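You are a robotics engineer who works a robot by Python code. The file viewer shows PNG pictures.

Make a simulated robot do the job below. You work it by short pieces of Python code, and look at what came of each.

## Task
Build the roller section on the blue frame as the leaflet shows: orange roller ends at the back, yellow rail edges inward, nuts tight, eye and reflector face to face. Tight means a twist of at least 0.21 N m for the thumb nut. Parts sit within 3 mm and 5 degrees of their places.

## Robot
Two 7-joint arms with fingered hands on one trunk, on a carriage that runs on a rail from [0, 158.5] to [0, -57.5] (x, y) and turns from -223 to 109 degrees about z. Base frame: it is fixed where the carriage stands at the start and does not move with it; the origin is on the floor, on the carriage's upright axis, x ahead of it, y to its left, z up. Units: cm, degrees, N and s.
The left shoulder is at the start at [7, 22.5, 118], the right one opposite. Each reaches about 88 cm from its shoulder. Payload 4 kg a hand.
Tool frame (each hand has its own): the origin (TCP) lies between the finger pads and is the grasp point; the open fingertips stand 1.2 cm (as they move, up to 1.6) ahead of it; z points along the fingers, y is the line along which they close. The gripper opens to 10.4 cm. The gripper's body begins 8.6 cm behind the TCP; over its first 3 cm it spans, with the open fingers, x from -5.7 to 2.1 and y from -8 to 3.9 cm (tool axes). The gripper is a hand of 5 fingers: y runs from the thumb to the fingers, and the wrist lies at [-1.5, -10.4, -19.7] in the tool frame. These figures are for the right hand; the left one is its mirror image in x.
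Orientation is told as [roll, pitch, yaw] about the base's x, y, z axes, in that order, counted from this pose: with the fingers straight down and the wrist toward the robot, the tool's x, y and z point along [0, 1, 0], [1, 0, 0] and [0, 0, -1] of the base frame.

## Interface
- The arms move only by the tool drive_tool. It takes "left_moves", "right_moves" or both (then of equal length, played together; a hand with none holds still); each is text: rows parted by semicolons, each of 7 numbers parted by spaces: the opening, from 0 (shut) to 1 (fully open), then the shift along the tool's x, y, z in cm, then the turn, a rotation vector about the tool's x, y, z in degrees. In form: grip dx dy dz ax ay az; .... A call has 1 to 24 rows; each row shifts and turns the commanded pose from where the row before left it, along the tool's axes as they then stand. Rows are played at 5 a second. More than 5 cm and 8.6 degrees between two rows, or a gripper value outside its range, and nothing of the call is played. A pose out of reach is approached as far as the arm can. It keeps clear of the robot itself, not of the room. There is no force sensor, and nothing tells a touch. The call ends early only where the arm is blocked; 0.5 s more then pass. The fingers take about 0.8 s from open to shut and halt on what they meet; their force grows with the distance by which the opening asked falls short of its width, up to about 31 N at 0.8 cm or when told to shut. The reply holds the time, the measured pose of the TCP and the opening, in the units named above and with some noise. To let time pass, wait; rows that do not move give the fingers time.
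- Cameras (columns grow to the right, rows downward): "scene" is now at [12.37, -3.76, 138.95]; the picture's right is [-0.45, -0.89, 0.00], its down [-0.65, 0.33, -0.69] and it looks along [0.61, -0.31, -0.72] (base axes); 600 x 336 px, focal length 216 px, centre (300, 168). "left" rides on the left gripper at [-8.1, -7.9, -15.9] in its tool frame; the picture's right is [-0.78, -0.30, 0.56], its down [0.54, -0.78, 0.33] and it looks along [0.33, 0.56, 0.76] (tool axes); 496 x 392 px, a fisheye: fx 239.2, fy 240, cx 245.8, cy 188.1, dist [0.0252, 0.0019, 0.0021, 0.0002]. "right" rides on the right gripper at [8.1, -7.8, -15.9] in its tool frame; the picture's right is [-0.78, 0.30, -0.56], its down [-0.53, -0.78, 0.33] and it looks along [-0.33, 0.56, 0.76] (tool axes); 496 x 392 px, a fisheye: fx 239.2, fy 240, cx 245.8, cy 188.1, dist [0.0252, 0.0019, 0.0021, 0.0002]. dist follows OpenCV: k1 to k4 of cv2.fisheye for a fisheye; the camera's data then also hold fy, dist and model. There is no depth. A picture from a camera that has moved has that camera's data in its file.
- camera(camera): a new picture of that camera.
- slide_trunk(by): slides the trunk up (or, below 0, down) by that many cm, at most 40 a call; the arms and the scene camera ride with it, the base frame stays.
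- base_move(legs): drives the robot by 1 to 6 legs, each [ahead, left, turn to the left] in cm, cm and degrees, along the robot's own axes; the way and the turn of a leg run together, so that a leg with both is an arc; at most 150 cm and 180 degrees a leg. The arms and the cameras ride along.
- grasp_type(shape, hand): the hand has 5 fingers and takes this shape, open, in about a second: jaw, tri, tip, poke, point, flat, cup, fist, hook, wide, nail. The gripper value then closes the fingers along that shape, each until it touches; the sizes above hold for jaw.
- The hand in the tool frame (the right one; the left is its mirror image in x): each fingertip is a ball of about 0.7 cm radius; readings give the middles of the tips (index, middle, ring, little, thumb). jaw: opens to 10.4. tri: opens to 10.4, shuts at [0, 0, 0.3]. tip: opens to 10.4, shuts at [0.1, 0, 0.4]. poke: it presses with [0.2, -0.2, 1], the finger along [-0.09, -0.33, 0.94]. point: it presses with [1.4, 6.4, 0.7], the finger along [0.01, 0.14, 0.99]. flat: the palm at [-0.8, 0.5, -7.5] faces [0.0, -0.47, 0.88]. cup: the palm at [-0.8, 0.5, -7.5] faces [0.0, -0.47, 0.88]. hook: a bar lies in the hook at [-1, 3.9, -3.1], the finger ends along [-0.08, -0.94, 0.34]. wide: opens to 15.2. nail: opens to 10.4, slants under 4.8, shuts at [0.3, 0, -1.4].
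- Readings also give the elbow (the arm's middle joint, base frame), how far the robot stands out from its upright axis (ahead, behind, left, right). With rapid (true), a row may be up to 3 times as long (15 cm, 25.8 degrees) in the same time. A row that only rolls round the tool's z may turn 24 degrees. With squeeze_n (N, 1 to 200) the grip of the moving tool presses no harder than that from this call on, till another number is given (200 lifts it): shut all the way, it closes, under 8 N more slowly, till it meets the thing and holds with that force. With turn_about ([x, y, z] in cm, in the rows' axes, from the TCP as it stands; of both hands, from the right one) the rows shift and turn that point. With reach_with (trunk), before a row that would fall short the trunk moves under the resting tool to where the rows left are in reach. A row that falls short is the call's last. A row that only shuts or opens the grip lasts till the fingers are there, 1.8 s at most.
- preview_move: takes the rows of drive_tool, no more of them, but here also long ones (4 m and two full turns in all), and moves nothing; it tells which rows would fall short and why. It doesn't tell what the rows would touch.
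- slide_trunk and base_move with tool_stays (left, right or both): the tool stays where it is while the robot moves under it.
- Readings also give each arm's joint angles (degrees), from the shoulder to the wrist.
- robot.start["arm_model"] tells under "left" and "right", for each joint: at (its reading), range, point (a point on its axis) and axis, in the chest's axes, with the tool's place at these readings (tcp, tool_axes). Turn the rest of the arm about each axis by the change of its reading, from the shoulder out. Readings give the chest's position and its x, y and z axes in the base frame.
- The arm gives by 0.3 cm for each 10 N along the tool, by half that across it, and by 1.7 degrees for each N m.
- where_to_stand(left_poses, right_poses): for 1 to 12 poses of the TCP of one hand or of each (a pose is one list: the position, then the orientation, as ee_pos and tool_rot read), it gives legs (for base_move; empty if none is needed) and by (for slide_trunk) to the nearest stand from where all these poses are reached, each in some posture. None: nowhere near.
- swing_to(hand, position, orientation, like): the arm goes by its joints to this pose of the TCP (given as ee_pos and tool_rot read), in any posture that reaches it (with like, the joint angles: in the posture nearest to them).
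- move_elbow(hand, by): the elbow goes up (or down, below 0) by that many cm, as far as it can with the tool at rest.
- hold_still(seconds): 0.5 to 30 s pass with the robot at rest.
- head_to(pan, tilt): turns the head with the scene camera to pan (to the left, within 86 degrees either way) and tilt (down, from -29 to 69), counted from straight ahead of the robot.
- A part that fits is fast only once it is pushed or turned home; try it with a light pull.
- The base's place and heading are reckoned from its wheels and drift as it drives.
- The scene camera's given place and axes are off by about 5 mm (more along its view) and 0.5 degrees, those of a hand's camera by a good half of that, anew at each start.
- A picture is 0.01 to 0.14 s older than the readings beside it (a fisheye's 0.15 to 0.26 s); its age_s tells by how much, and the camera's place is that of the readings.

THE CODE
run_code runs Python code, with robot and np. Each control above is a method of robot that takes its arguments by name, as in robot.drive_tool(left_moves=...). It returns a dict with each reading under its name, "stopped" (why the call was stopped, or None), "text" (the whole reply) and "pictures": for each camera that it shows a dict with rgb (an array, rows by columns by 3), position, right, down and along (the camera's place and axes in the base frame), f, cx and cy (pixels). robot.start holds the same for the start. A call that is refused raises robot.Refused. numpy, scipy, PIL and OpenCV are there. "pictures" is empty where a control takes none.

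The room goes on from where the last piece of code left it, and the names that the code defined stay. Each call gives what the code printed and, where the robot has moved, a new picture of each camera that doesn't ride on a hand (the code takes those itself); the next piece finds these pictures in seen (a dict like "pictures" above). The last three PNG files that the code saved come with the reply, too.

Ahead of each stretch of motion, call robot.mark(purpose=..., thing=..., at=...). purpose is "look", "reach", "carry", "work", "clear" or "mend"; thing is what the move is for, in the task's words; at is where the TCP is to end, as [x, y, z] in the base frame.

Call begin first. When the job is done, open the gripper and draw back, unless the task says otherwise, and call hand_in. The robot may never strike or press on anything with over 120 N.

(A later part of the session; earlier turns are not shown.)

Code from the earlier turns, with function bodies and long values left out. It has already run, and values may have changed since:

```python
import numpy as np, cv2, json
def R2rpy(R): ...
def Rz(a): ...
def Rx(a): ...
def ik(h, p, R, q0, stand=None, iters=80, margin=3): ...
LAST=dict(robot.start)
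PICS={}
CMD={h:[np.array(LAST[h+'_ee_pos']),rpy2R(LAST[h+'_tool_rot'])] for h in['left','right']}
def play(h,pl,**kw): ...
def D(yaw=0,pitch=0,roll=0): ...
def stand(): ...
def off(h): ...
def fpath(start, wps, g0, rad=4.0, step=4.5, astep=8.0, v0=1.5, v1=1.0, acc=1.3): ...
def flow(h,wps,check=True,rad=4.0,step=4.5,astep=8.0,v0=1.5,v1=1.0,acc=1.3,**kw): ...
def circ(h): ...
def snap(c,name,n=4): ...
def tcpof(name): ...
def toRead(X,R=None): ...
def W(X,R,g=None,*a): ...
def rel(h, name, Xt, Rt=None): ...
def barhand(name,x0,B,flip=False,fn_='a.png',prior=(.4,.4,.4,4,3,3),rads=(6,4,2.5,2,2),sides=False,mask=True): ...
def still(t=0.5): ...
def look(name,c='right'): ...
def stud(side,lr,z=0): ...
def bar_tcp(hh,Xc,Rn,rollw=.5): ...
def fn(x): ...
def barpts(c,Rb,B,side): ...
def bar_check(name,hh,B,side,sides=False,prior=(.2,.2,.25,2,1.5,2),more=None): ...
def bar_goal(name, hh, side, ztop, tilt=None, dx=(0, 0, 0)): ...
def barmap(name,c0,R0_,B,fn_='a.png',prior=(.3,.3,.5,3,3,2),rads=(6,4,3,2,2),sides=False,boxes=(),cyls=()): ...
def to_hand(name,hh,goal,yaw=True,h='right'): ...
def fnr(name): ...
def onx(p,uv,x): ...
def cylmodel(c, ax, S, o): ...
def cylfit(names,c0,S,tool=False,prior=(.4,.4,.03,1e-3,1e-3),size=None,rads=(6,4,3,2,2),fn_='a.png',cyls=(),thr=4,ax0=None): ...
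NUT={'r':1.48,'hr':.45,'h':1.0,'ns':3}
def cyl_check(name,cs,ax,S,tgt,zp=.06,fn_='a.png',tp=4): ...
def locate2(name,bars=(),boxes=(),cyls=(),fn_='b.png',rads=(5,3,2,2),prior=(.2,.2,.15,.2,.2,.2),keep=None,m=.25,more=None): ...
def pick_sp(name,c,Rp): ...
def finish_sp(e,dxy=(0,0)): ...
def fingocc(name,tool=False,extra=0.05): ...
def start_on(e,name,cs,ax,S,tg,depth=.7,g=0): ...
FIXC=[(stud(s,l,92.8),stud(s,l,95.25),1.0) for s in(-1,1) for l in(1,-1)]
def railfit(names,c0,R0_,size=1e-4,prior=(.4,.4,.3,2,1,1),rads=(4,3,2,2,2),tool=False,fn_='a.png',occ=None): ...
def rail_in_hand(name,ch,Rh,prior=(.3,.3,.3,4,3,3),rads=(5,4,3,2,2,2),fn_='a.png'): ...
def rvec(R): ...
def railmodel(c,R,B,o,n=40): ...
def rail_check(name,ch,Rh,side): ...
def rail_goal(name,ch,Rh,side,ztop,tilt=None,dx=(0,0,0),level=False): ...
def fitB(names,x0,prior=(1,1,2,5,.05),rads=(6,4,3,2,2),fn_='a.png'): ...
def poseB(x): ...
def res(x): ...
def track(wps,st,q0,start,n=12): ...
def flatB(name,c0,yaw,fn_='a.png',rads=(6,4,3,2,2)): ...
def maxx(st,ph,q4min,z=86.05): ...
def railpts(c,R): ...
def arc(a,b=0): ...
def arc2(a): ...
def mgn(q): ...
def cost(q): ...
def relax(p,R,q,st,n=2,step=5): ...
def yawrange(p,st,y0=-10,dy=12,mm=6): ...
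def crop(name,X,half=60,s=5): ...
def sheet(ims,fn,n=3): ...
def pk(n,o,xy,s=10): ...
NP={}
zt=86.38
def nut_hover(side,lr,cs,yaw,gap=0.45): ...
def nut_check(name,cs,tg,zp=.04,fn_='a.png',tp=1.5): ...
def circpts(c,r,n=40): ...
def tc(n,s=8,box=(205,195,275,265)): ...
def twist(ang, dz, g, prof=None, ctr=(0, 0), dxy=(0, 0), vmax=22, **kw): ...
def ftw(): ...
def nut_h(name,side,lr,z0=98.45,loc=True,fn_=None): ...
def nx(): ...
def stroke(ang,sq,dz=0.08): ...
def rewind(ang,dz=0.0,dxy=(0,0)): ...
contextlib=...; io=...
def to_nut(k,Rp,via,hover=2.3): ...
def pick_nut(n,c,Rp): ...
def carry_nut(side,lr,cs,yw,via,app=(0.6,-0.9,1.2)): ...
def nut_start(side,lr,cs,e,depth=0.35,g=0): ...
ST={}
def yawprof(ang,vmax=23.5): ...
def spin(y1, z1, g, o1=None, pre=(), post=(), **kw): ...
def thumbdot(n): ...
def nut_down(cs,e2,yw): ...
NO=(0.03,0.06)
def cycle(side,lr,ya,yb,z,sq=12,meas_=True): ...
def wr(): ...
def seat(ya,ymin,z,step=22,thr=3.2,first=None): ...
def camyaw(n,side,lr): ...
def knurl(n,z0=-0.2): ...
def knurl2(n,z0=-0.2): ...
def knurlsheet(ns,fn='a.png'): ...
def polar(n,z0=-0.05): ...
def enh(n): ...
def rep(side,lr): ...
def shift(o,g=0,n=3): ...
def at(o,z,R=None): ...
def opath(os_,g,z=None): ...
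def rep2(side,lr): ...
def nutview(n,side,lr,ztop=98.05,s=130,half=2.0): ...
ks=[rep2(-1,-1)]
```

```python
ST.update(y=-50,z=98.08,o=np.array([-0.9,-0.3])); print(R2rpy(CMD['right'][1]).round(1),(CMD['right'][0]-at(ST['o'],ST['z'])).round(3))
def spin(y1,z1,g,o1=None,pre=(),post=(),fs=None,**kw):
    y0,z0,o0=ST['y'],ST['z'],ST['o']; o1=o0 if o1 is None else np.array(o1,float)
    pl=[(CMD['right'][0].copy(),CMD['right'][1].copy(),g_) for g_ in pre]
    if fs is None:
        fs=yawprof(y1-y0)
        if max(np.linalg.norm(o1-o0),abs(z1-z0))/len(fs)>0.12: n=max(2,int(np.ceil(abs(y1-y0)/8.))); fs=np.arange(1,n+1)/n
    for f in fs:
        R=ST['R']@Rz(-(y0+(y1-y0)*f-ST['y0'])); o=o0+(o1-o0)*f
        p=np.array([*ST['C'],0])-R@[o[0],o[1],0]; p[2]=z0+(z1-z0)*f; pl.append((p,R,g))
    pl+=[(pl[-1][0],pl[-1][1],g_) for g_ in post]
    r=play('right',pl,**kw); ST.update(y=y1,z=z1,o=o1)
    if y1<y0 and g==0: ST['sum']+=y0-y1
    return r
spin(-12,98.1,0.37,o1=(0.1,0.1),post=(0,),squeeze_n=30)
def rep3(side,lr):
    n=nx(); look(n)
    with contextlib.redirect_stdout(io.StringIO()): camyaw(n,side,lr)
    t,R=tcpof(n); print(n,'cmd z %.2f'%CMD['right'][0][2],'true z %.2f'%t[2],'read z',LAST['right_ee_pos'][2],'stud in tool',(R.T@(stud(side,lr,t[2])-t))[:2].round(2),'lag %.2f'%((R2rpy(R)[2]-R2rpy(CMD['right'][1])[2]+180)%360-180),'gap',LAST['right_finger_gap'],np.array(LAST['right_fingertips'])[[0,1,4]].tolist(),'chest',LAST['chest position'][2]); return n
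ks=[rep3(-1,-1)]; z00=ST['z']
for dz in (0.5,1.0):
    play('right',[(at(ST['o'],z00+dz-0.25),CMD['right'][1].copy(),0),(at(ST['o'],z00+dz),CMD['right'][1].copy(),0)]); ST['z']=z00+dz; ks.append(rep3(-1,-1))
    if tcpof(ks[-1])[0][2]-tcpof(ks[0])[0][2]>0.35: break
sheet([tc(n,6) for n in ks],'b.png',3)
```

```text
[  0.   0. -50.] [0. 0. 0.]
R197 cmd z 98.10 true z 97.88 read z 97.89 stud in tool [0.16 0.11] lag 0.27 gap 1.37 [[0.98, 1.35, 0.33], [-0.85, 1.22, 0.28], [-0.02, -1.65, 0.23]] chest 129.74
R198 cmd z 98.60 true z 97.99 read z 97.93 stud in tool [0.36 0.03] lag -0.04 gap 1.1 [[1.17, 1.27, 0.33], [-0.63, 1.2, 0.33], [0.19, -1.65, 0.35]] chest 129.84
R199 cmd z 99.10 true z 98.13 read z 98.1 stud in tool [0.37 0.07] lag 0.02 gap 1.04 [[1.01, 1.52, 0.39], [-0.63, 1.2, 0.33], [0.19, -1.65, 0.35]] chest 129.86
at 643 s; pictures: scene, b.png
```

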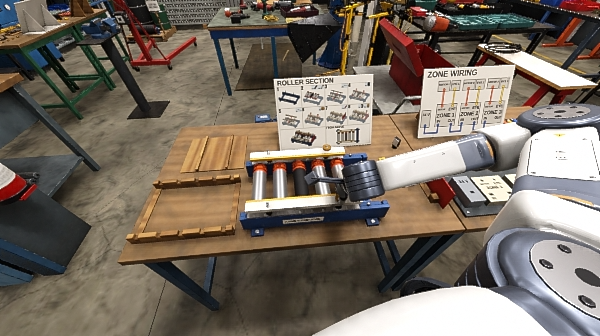

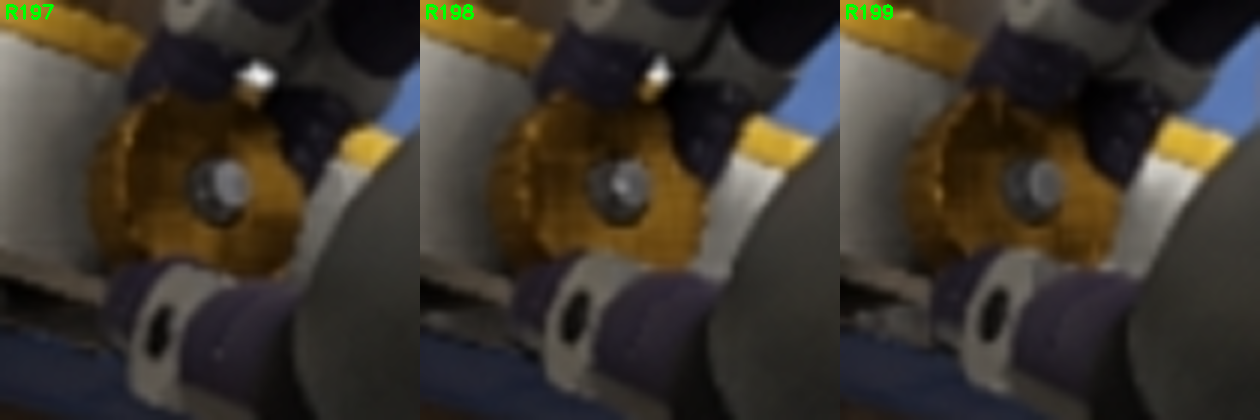

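```python
play('right',[(at(ST['o'],z),CMD['right'][1].copy(),0) for z in (98.7,98.35,98.12)]); ST['z']=98.12
ks=[rep3(-1,-1)]
spin(-26,98.12,0); ks.append(rep3(-1,-1))
sheet([tc(n,6) for n in ks],'b.png',3)
```

```text
R200 cmd z 98.12 true z 97.99 read z 97.79 stud in tool [0.37 0.05] lag 0.01 gap 1.04 [[1.06, 1.36, 0.48], [-0.63, 1.2, 0.33], [0.19, -1.65, 0.35]] chest 129.73
R201 cmd z 98.12 true z 97.90 read z 97.84 stud in tool [ 0.48 -0.57] lag -0.53 gap 0.29 [[0.66, 0.85, 0.31], [-0.86, 0.47, 0.31], [-1.1, 0.55, -0.56]] chest 130.01
at 646 s; pictures: scene, b.png
```

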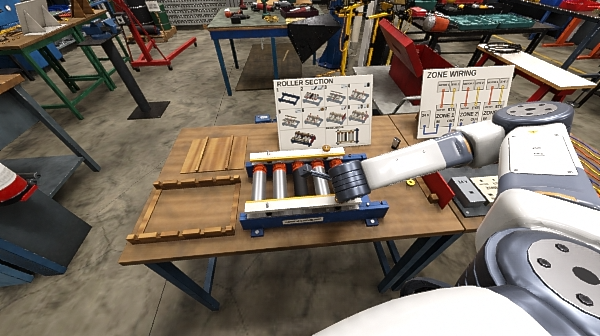

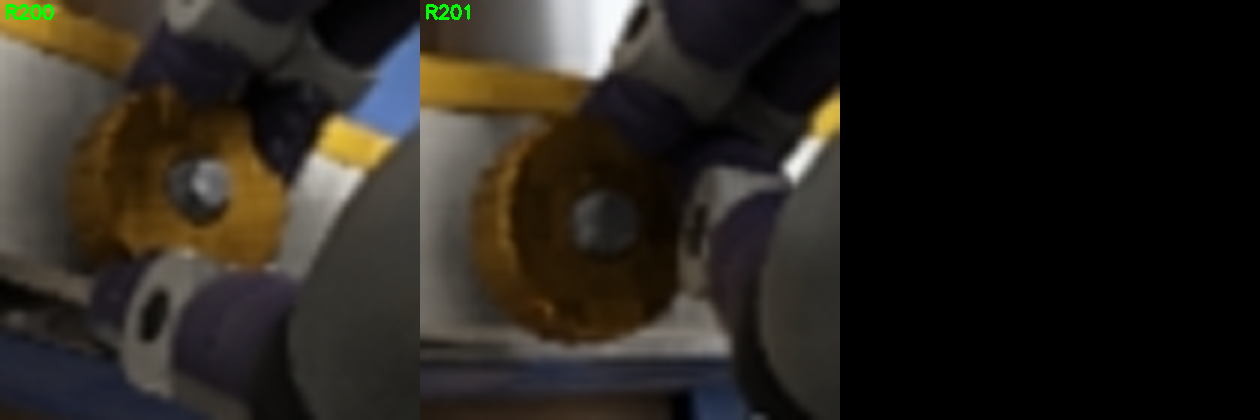

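```python
robot.mark(purpose='mend',thing='thumb nut',at=[49.6,-58.6,98.2])
spin(225,98.3,0.38,o1=NO,pre=(0.38,)); a=nx(); look(a); camyaw(a,-1,-1)
for n in('R152','R154','R156','R158',a):
    print(n,end=' '); nut_h(n,-1,-1,98.3)
sheet([nutview(n,-1,-1,z) for n,z in(('R156',98.35),('R158',98.26),(a,98.15))],'a.png',3)
```

```text
R202 read-cmd 0.13 cam-cmd 0.48 tilt [0.01 0.05] pos [-0.21 -0.07 97.72] q [89.4, 51.4, -110.1, 101.7, 102.3, -102.9, -153.1] thumb (np.float64(226.8), np.float64(261.8)) [[0.9, 2.7, 0.48], [-0.89, 2.71, 0.43], [0.11, -2.76, 0.33]]
R152 fit [-0.23 -0.12 -0.29 -0.22 -0.23 -0.08] sd [0.04 0.04 0.07 0.11 0.11 0.08] [(62, 0.3)]
cyl top [ 49.64 -58.65  98.5 ] bottom [ 49.64 -58.65  97.54] tilt [-0. -0.] n 58 res 0.5 
R154 fit [-0.2   0.01 -0.28 -0.2  -0.27  0.15] sd [0.04 0.04 0.07 0.11 0.11 0.08] [(62, 0.29)]
cyl top [ 49.64 -58.65  98.43] bottom [ 49.64 -58.65  97.47] tilt [-0. -0.] n 58 res 0.49 
R156 fit [-0.21 -0.12 -0.36 -0.07 -0.18 -0.09] sd [0.04 0.04 0.07 0.11 0.11 0.08] [(60, 0.28)]
cyl top [ 49.64 -58.66  98.26] bottom [ 49.64 -58.66  97.3 ] tilt [-0. -0.] n 58 res 0.48 
R158 fit [-0.24 -0.02 -0.19 -0.19 -0.21  0.11] sd [0.04 0.04 0.07 0.11 0.11 0.08] [(61, 0.23)]
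cyl top [ 49.64 -58.65  98.24] bottom [ 49.64 -58.65  97.28] tilt [-0. -0.] n 58 res 0.61 
R202 fit [-0.23 -0.15 -0.23 -0.04 -0.11  0.15] sd [0.04 0.04 0.07 0.11 0.11 0.08] [(60, 0.28)]
cyl top [ 49.65 -58.67  98.16] bottom [ 49.65 -58.67  97.2 ] tilt [-0. -0.] n 58 res 0.79
at 651 s; pictures: scene, a.png
```

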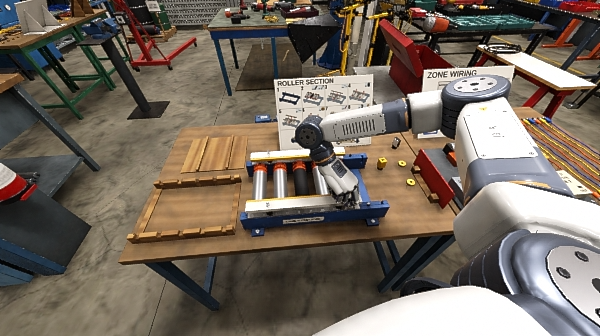

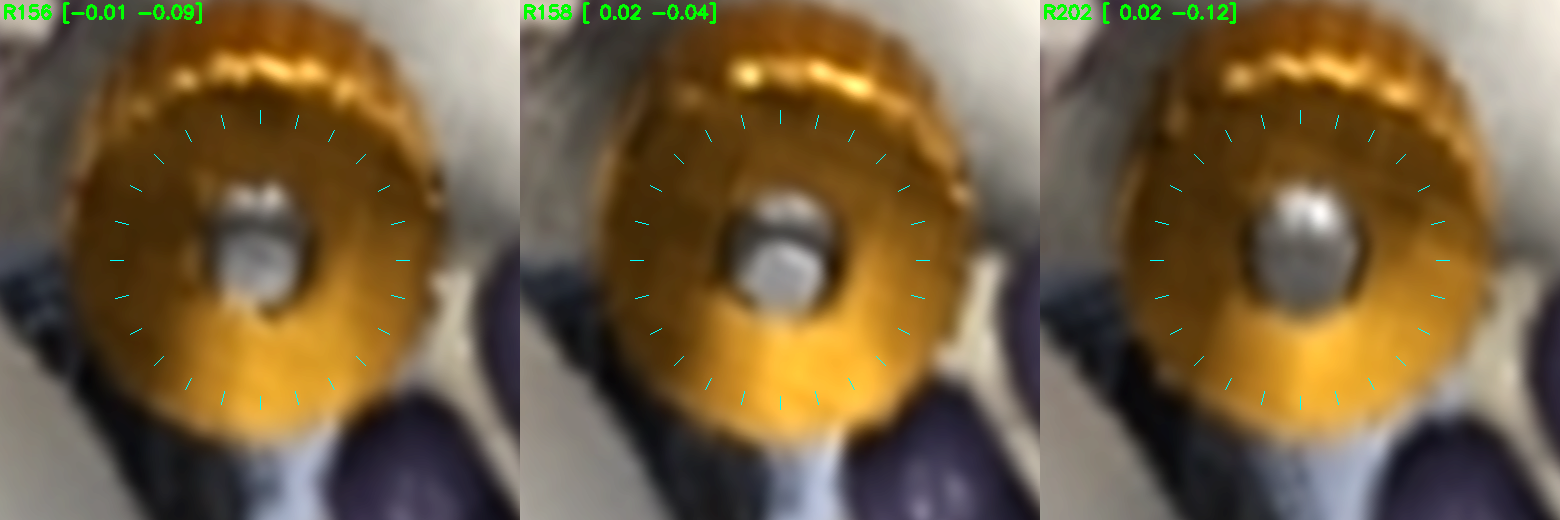

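```python
ST['C']=ST['C']+[0.17,0.07]
play('right',[(at(ST['o'],98.45),CMD['right'][1].copy(),0.35),(at(ST['o'],98.45),CMD['right'][1].copy(),0)],squeeze_n=15); ST['z']=98.45
ks=[rep3(-1,-1)]; z00=ST['z']; zr=LAST['right_ee_pos'][2]
for dz in (0.3,0.6,0.9,1.2):
    play('right',[(at(ST['o'],z00+dz-0.15),CMD['right'][1].copy(),0),(at(ST['o'],z00+dz),CMD['right'][1].copy(),0)]); ST['z']=z00+dz; ks.append(rep3(-1,-1))
    if LAST['right_ee_pos'][2]-zr>0.3: break
sheet([tc(n,5) for n in ks],'b.png',5)
```

```text
R203 cmd z 98.45 true z 97.91 read z 98.21 stud in tool [0.07 0.06] lag 0.40 gap 2.41 [[0.89, 2.12, 0.38], [-0.82, 2.12, 0.29], [0.04, -1.59, 0.32]] chest 129.95
R204 cmd z 98.75 true z 98.02 read z 98.33 stud in tool [0.1  0.04] lag 0.45 gap 2.37 [[0.89, 2.12, 0.38], [-0.89, 2.08, 0.32], [-0.06, -1.69, 0.28]] chest 129.89
R205 cmd z 99.05 true z 98.67 read z 99.18 stud in tool [0.1  0.05] lag 0.34 gap 2.17 [[0.83, 1.67, 0.33], [-0.95, 1.99, 0.38], [-0.02, -0.95, 0.1]] chest 129.95
at 656 s; pictures: scene, b.png
```

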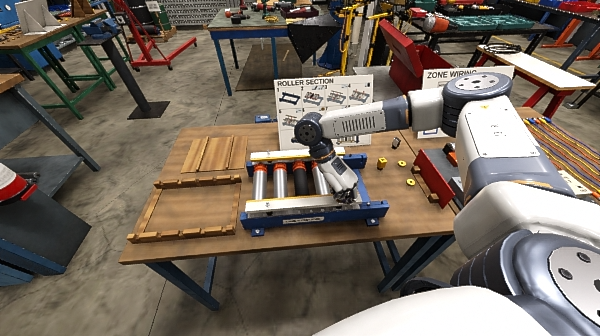

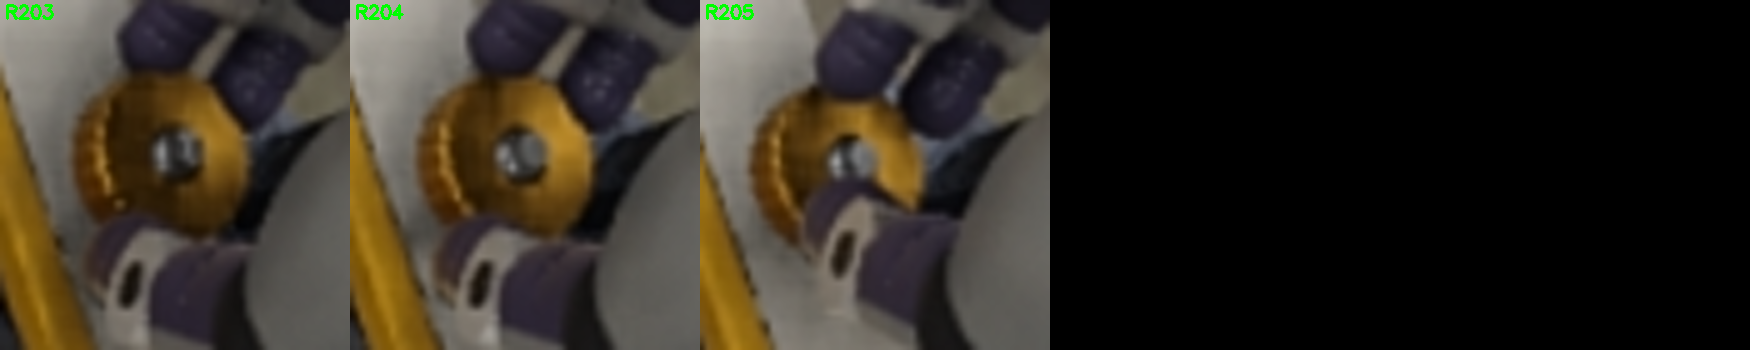

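```python
R=CMD['right'][1].copy(); ST['C']=ST['C']+(R@[0,0.27,0])[:2]
o=(-0.45,0.12)
play('right',[(CMD['right'][0].copy(),R,0.38),(at((-0.2,0.1),98.8),R,0.38),(at(o,98.45),R,0.38),(at(o,98.3),R,0.38),(at(o,98.3),R,0)],squeeze_n=30); ST.update(o=np.array(o),z=98.3)
def rep4(side,lr,still_=True):
    n=nx(); (look(n) if still_ else snap('right',n))
    with contextlib.redirect_stdout(io.StringIO()): camyaw(n,side,lr)
    t,R=tcpof(n); c,r=circ('right')
    print(n,'y',ST['y'],'z %.2f'%t[2],LAST['right_ee_pos'][2],'circ',c,r,'lag cam %.2f read %.2f'%((R2rpy(R)[2]-R2rpy(CMD['right'][1])[2]+180)%360-180,wr()),'off',(R.T@off('right')).round(2),np.array(LAST['right_fingertips'])[[0,1,4]].tolist()); return n
ks=[rep4(-1,-1)]
for i in range(3):
    spin(ST['y']-11,98.3,0); ks.append(rep4(-1,-1))
    if abs(LAST['right_fingertips'][4][0])>0.55: break
sheet([tc(n,6) for n in ks],'b.png',4)
sheet([nutview(n,-1,-1,98.13) for n in ks],'a.png',2)
```

```text
R206 y 225 z 97.73 98.04 circ [-0.59  0.05] 1.9 lag cam 0.34 read 0.13 off [ 0.35 -0.11  0.26] [[0.9, 1.22, 0.32], [-0.91, 1.92, 0.29], [0.38, -1.58, 0.18]]
R207 y 214 z 97.63 98.16 circ [-0.5   0.16] 1.59 lag cam 0.85 read 0.63 off [0.65 0.49 0.15] [[0.98, 0.74, 0.33], [-1.62, 1.29, 0.25], [1.08, 0.34, -0.3]]
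at 661 s; pictures: scene, b.png, a.png
```

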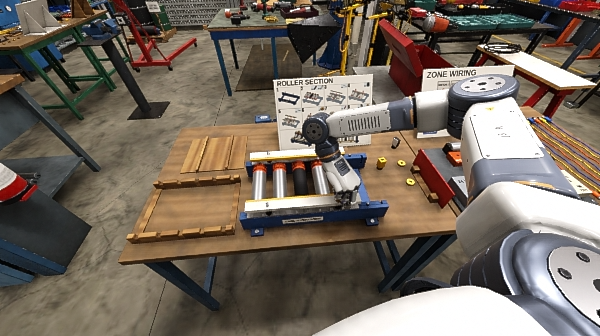

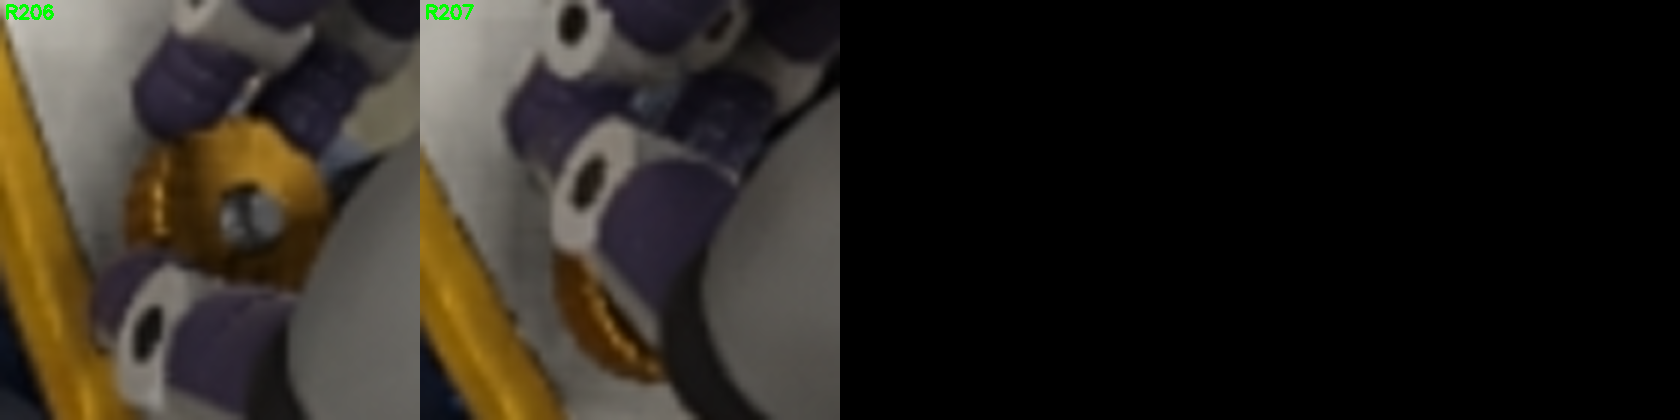

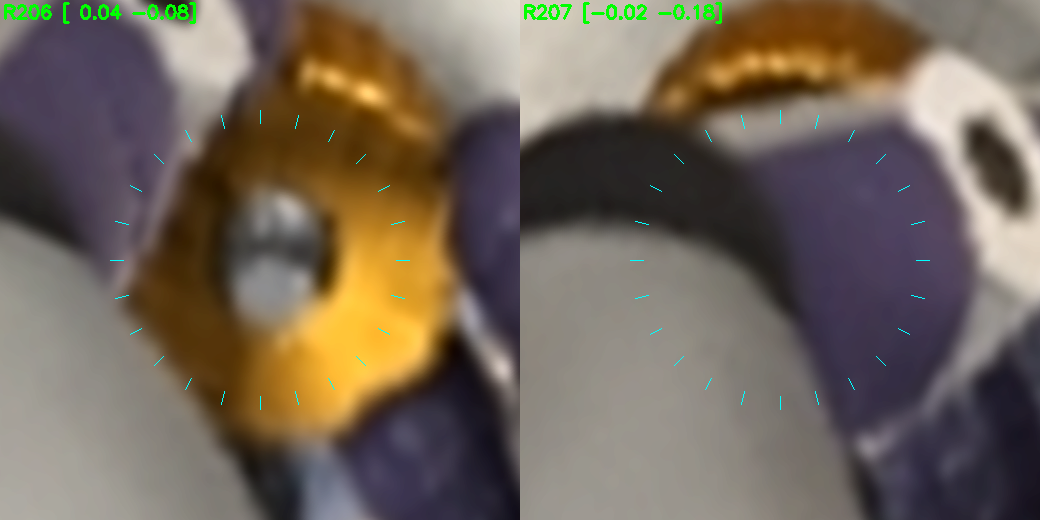

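```python
x0,R=CMD['right'][0].copy(),CMD['right'][1].copy(); o=(0.12,0.1)
play('right',[(x0+[0,0,0.6],R,0.10),(x0+[0,0,1.3],R,0.16),(at(o,100.0),R,0.3),(at(o,99.9),R,0.38),(at(o,99.2),R,0.38),(at(o,98.55),R,0.38),(at(o,98.3),R,0.38),(at(o,98.3),R,0)],squeeze_n=30); ST.update(o=np.array(o),z=98.3)
ks=[rep4(-1,-1)]
shift((0.12,0.9)); ks.append(rep4(-1,-1))
sheet([tc(n,6) for n in ks],'b.png',4)
```

```text
R208 y 214 z 97.63 98.11 circ [0.03 0.1 ] 1.9 lag cam 0.74 read 0.43 off [ 0.17 -0.14  0.19] [[0.97, 1.76, 0.35], [-0.86, 1.79, 0.22], [0.05, -1.8, 0.3]]
R209 y 214 z 97.65 98.2 circ [0.14 0.32] 1.91 lag cam 0.62 read 0.33 off [0.19 0.38 0.1 ] [[1.0, 2.02, 0.4], [-0.78, 1.99, 0.43], [0.09, -1.59, 0.16]]
at 666 s; pictures: scene, b.png
```

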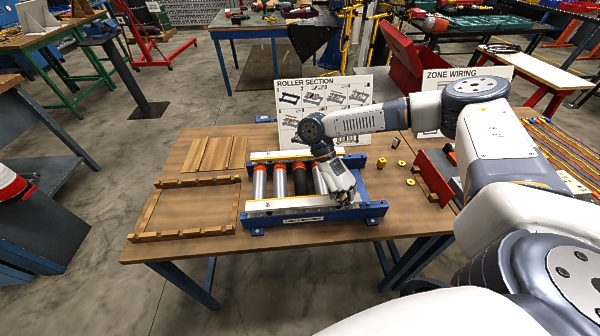

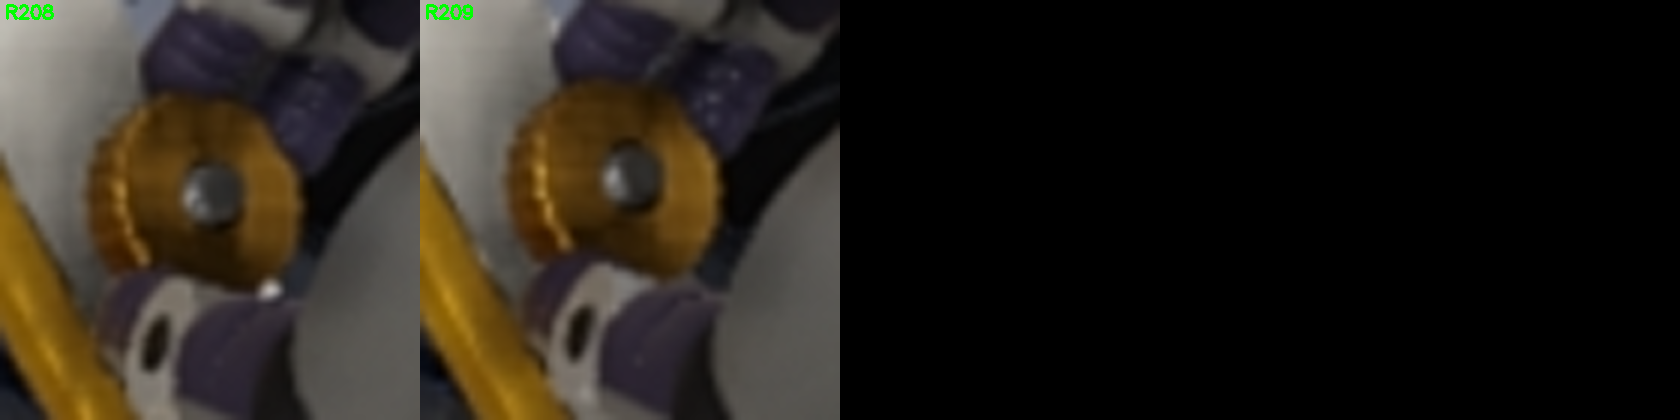

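```python
for i in range(3):
    spin(ST['y']-12,98.3,0); ks.append(rep4(-1,-1))
    if abs(LAST['right_fingertips'][4][0])>0.6: break
sheet([tc(n,6) for n in ks[1:]],'b.png',4)
sheet([nutview(n,-1,-1,98.13) for n in ks[1:]],'a.png',2)
```

```text
R210 y 202 z 97.89 98.24 circ [-0.1   0.29] 1.92 lag cam 0.69 read 0.83 off [0.03 0.4  0.06] [[0.94, 1.9, 0.34], [-0.65, 2.13, 0.37], [-0.24, -1.63, 0.16]]
R211 y 190 z 97.74 98.12 circ [-0.08  0.52] 1.4 lag cam 0.93 read 0.83 off [0.27 0.79 0.19] [[0.79, 1.61, 0.42], [-0.76, 1.74, 0.5], [1.17, 1.14, -0.78]]
at 669 s; pictures: scene, b.png, a.png
```

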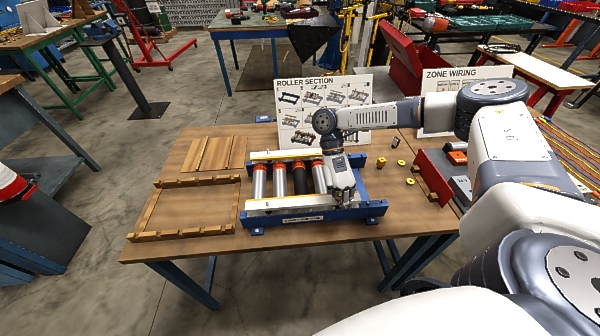

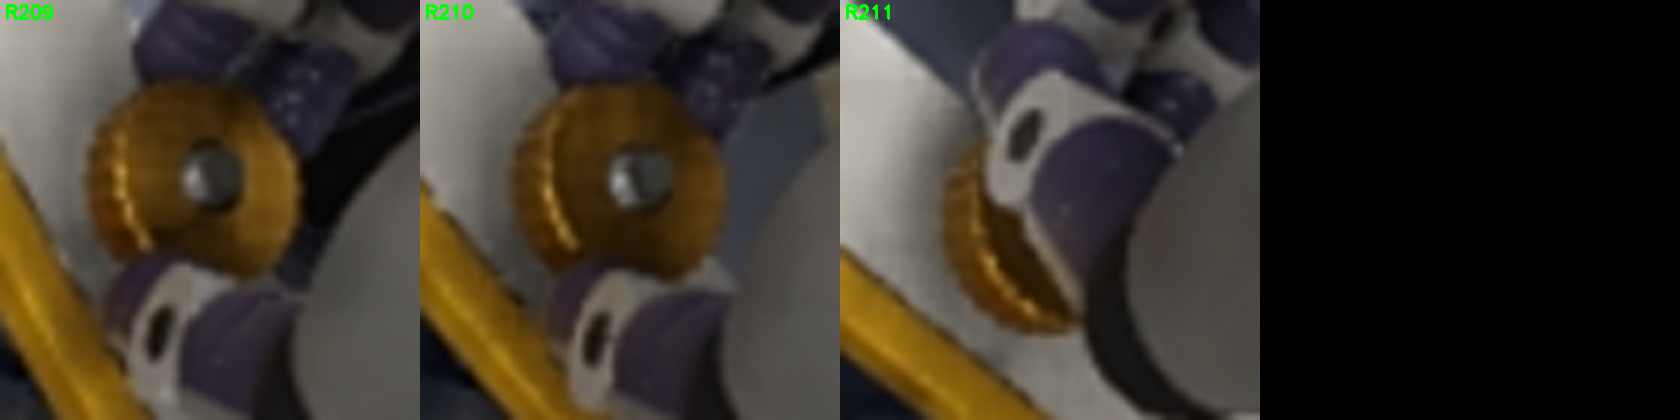

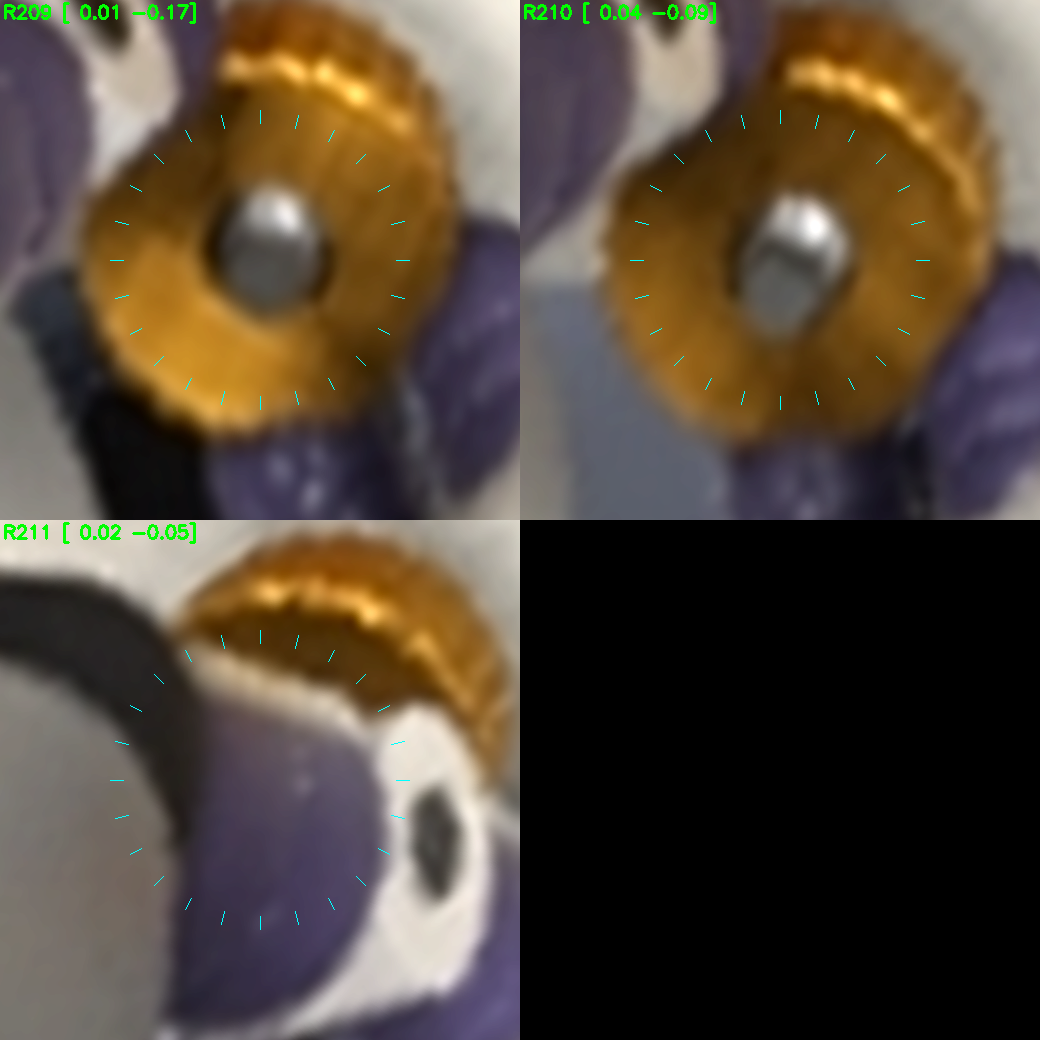

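```python
for i in range(2):
    spin(ST['y']-14,98.25,0); ks.append(rep4(-1,-1))
sheet([tc(n,6) for n in ks[-3:]],'b.png',3)
sheet([nutview(n,-1,-1,98.13) for n in ks[-3:]],'a.png',3)
```

```text
R212 y 176 z 97.97 98.2 circ [0.26 1.06] 0.88 lag cam 0.75 read 0.53 off [0.1  0.84 0.06] [[0.94, 1.62, 0.47], [-0.37, 1.67, 0.5], [1.14, 0.98, -0.73]]
R213 y 162 z 98.10 98.34 circ [-0.28  0.62] 1.15 lag cam 0.98 read 0.83 off [ 0.53  0.82 -0.08] [[0.43, 1.52, 0.48], [-0.58, 1.73, 0.35], [0.77, 1.08, -0.63]]
at 672 s; pictures: scene, b.png, a.png
```

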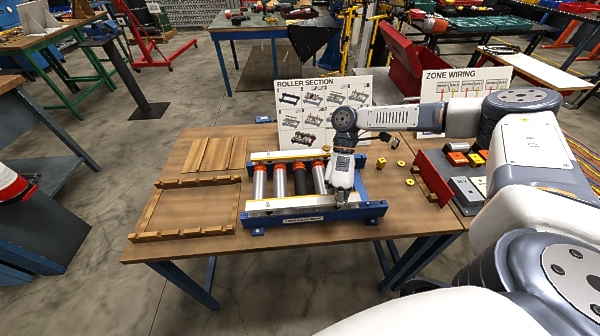

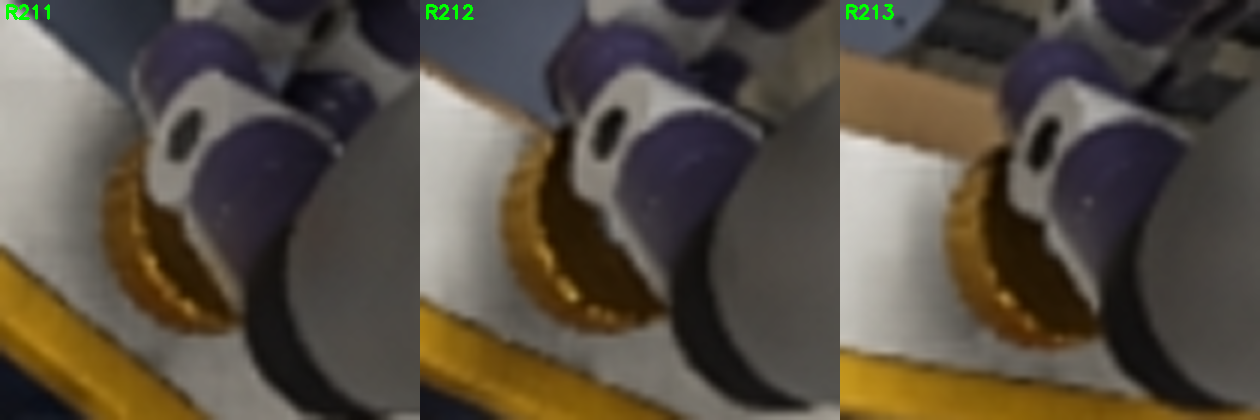

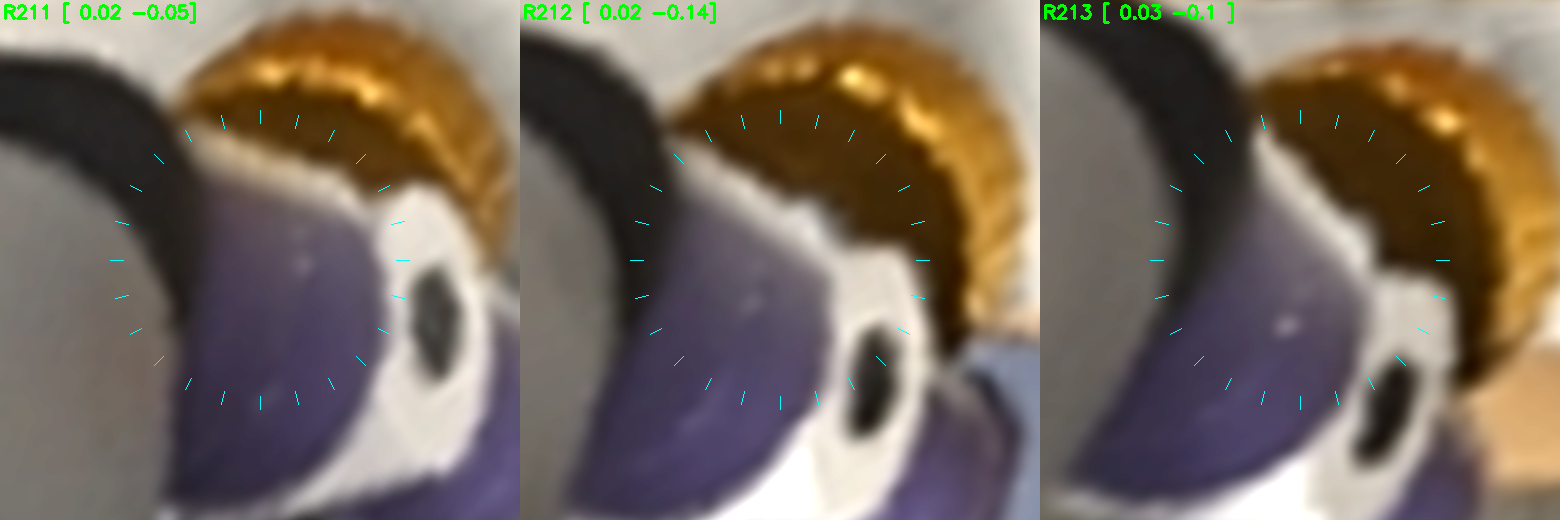

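```python
robot.mark(purpose='clear',thing='thumb nut',at=[49.6,-58.6,102])
x0,R=CMD['right'][0].copy(),CMD['right'][1].copy()
play('right',[(at((0.12,0.5),98.5),R,0.16),(at((0.12,0.15),99.3),R,0.24),(at((0.1,0.1),100.4),R,0.36)])
print('lag after',wr())
FIXC.append((stud(-1,-1,98.15),stud(-1,-1,96.56),NUT['r']))
Rp=Rx(-4)@D(30); x0=CMD['right'][0].copy()
X=np.array([*NP['n4'][:2],zt])
via=[(x0+[0.5,-1.5,2.6],D(150),0.39,2),W([58,-80,103],D(75),0.39,6),W([62,-88.2,97],Rx(-4)@D(35),0.39,4)]
pl=fpath(CMD['right'],via+[W(X+[0,0,2.4],Rp,0.39)],0.36)
q=np.array(LAST['right_joint angles']); st=stand()
for p,R_,g in pl:
    q,e=ik('right',p,R_,q,st,20); print(p.round(0),R2rpy(R_).round(0),q.round(0),round(e,2))
```

```text
lag after 0.23
[ 50. -59. 101.] [  0.   0. 159.] [  89.   66. -105.   99.  123.  -86. -110.] 0.0
[ 50. -60. 102.] [  0.   0. 155.] [  90.   68. -104.   99.  124.  -85. -107.] 0.0
[ 50. -61. 103.] [  0.   0. 148.] [  91.   71. -104.  100.  125.  -84. -103.] 0.0
[ 51. -63. 103.] [  0.   0. 140.] [  91.   75. -104.   99.  126.  -82. -101.] 0.0
[ 52. -65. 103.] [  0.   0. 133.] [  91.   78. -104.   98.  126.  -81.  -99.] 0.0
[ 53. -67. 103.] [  0.   0. 125.] [  91.   82. -104.   96.  127.  -79.  -96.] 0.0
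[ 54. -69. 103.] [  0.   0. 117.] [  91.   85. -104.   95.  127.  -77.  -93.] 0.0
[ 54. -71. 103.] [  0.   0. 110.] [  92.   87. -104.   94.  127.  -75.  -90.] 0.0
[ 55. -73. 103.] [  0.   0. 102.] [  92.   90. -104.   92.  127.  -72.  -87.] 0.0
[ 56. -75. 103.] [ 0.  0. 94.] [  92.   92. -104.   91.  128.  -70.  -84.] 0.0
[ 57. -77. 103.] [ 0.  0. 87.] [  92.   94. -104.   90.  127.  -68.  -81.] 0.0
[ 58. -79. 103.] [-0.  0. 79.] [  91.   96. -104.   88.  127.  -65.  -77.] 0.0
[ 58. -81. 102.] [-0.  0. 72.] [  91.   97. -104.   87.  126.  -61.  -73.] 0.0
[ 59. -82. 101.] [-1.  1. 64.] [  90.   98. -105.   87.  125.  -56.  -68.] 0.0
[ 60. -84. 100.] [-1.  1. 56.] [  89.   98. -106.   86.  123.  -51.  -63.] 0.0
[ 61. -85.  99.] [-2.  2. 49.] [  88.   99. -107.   86.  121.  -45.  -57.] 0.0
[ 61. -87.  98.] [-3.  2. 41.] [  86.   98. -108.   85.  118.  -40.  -50.] 0.0
[ 62. -89.  95.] [-3.  2. 34.] [  84.   97. -111.   83.  119.  -33.  -46.] 0.0
[ 62. -90.  92.] [-3.  2. 32.] [  83.   94. -117.   79.  127.  -27.  -51.] 0.0
[ 62. -90.  90.] [-3.  2. 30.] [  82.   92. -121.   76.  136.  -24.  -57.] 0.0
[ 62. -91.  89.] [-3.  2. 30.] [  81.   91. -122.   75.  140.  -22.  -61.] 0.01
at 674 s; pictures: scene
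```

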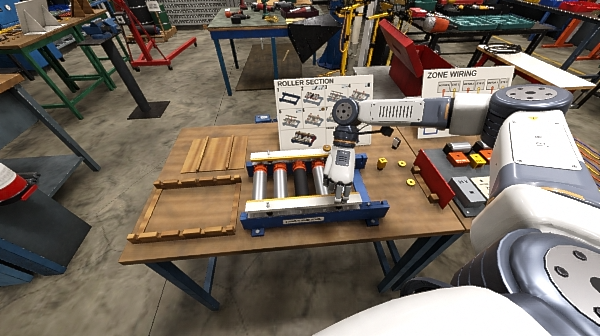

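```python
import inspect
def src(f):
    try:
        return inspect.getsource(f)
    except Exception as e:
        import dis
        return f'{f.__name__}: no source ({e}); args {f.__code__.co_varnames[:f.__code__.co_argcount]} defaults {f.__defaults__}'
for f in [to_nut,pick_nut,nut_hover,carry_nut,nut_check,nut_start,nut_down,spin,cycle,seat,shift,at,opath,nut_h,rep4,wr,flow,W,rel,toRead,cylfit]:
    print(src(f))
print(LAST['text'])
```

```text
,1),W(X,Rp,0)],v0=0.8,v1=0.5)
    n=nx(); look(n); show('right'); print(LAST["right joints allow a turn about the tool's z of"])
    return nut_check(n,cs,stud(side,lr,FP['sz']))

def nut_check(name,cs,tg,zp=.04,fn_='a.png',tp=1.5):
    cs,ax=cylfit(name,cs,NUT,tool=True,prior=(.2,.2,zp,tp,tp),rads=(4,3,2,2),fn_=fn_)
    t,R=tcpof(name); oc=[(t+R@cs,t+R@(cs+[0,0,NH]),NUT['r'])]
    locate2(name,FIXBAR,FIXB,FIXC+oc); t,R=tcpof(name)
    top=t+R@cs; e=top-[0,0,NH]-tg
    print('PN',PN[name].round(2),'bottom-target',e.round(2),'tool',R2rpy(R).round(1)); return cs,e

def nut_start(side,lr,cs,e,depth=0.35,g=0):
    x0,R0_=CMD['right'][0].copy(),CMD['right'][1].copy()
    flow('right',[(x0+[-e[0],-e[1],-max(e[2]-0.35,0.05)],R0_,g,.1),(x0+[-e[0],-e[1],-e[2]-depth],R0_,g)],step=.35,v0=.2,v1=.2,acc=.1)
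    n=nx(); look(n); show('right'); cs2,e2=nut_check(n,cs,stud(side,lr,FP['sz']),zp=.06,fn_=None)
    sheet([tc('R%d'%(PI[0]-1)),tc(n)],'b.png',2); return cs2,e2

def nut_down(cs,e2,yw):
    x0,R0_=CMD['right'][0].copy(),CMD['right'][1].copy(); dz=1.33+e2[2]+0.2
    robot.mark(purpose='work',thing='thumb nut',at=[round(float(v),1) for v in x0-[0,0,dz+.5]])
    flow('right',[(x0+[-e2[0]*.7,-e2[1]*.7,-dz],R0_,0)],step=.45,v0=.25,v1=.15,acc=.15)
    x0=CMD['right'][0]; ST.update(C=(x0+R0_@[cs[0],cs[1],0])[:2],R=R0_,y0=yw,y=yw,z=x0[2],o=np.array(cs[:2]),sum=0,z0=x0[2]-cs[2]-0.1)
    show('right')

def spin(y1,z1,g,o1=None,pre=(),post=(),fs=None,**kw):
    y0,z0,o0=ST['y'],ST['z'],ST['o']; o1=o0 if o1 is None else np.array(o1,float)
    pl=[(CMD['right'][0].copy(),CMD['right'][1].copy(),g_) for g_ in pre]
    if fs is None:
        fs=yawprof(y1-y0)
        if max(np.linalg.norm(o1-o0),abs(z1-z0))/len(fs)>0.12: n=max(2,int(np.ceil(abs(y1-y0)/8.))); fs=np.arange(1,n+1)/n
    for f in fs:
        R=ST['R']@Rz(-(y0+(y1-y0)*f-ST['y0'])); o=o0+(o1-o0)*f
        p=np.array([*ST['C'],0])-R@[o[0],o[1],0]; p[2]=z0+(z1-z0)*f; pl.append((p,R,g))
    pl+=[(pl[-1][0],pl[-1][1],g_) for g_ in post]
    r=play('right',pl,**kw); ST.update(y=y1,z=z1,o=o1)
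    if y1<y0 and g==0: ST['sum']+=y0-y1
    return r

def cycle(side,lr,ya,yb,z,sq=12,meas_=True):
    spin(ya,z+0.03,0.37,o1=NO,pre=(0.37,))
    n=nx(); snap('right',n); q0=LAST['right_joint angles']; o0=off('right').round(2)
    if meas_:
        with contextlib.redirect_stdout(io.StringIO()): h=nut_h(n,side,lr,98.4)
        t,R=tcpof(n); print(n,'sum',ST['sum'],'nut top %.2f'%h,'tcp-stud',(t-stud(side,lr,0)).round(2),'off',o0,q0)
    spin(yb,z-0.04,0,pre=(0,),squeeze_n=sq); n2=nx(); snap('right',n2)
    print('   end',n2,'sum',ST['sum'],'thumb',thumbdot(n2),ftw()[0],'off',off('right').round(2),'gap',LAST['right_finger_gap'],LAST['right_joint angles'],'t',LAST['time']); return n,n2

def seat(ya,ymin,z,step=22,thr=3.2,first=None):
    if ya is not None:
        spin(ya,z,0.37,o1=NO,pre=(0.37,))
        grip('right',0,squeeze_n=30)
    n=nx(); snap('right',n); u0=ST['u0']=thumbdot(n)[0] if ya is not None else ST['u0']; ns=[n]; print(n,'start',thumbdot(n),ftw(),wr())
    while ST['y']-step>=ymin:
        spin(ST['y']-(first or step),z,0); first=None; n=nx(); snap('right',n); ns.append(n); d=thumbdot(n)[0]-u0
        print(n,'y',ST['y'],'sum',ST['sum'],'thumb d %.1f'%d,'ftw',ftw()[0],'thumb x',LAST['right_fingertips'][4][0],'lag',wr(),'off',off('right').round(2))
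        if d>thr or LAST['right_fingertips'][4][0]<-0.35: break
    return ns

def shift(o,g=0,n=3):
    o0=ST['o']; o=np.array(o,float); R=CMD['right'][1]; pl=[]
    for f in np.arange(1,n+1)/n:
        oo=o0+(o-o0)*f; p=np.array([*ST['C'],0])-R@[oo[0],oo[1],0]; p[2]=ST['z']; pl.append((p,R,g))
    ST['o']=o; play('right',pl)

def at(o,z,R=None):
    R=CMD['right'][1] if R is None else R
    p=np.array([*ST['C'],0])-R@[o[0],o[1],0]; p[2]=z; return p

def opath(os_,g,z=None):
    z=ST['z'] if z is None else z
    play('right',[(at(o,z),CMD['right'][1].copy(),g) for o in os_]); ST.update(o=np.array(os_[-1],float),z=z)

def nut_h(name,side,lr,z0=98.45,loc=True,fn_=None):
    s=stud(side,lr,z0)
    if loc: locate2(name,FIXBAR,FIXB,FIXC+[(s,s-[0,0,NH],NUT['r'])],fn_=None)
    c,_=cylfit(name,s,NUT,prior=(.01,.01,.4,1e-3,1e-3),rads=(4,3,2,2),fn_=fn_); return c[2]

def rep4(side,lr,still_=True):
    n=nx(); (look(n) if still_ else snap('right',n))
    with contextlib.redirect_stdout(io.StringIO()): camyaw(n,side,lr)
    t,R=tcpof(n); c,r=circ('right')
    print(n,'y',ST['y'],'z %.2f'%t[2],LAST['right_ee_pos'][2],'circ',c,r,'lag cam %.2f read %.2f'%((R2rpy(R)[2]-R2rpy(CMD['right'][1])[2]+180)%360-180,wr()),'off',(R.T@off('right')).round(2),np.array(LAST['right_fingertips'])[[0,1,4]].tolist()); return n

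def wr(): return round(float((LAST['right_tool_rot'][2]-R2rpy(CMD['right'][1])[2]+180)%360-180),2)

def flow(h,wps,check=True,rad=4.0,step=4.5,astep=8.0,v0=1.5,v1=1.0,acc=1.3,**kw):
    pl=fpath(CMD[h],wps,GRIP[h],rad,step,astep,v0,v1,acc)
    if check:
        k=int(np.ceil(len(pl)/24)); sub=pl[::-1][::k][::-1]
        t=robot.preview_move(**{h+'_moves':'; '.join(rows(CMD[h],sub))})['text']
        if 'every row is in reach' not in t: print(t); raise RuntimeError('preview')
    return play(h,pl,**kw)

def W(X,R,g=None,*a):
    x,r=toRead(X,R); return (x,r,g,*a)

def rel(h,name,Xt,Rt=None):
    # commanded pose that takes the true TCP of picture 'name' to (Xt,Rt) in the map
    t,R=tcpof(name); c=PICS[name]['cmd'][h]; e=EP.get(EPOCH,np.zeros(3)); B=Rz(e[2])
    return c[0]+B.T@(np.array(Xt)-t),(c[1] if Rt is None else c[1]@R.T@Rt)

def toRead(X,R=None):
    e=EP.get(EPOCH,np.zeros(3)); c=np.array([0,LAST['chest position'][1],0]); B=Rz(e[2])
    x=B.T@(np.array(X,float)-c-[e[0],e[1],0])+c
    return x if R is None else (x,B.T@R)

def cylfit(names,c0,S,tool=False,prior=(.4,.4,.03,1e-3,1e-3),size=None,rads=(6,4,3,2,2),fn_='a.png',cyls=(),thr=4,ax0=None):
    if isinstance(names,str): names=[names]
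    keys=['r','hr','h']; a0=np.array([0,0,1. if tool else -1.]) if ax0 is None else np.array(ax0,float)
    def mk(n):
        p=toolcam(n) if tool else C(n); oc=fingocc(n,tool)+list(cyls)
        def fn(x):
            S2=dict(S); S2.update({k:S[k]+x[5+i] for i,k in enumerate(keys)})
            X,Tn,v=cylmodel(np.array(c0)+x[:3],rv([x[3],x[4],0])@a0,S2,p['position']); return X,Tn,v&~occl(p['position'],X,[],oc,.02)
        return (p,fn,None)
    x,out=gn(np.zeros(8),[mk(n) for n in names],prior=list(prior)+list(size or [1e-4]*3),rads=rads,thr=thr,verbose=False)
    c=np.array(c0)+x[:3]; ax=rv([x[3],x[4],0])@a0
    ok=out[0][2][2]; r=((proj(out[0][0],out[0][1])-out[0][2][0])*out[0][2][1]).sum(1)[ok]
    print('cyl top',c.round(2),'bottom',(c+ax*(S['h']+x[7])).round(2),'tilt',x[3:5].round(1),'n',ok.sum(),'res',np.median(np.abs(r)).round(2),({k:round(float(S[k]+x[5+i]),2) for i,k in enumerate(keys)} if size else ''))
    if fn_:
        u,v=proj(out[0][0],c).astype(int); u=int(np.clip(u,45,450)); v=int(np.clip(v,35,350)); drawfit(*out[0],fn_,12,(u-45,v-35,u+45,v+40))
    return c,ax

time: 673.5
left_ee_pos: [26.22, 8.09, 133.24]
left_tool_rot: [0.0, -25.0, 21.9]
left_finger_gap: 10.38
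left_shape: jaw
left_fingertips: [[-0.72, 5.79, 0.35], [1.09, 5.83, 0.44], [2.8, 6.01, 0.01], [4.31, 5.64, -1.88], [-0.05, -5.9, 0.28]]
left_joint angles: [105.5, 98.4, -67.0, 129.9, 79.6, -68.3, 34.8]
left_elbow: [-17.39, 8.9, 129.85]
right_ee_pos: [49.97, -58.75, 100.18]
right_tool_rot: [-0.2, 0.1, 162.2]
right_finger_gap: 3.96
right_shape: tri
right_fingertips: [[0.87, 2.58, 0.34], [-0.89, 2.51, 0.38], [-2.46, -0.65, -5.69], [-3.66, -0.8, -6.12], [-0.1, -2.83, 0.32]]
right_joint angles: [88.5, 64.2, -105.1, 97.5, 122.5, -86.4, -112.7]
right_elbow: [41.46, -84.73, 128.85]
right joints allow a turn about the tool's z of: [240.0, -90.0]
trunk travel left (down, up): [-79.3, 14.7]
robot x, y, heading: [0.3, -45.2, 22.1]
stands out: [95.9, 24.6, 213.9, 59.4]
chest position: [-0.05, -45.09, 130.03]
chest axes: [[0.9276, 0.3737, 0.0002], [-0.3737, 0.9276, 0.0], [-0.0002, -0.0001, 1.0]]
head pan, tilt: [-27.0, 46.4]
at 674 s; pictures: none, as the robot has not moved
```

```python
n,c=to_nut('n4',Rp,via)
sheet([tc(n)],'b.png',1)
from PIL import Image
Image.fromarray(PICS[n]['rgb']).resize((992,784)).save('c.png')
```

```text
right t 678.9 pos [ 62.63 -90.58  88.38] rot [-3.5, 2.2, 30.1] gap 4.08 | meas-cmd [ 0.55  0.03 -0.2 ] [-0.13  0.16  0.19] 
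   q [74.0, 90.4, -113.8, 74.4, 138.4, -23.3, -59.2] elbow [28.68, -94.58, 128.18] chest [-0.06, -45.03, 129.16]
fit [-0.04  0.01  0.03 -0.09 -0.03 -0.02] sd [0.05 0.03 0.06 0.15 0.15 0.15] [(33, 0.18)]
cyl top [ 62.17 -90.41  86.38] bottom [ 62.17 -90.41  85.42] tilt [-0. -0.] n 52 res 0.23 
R214 [ 0.41 -0.2   2.05]
at 679 s; pictures: scene, a.png, b.png, c.png
```

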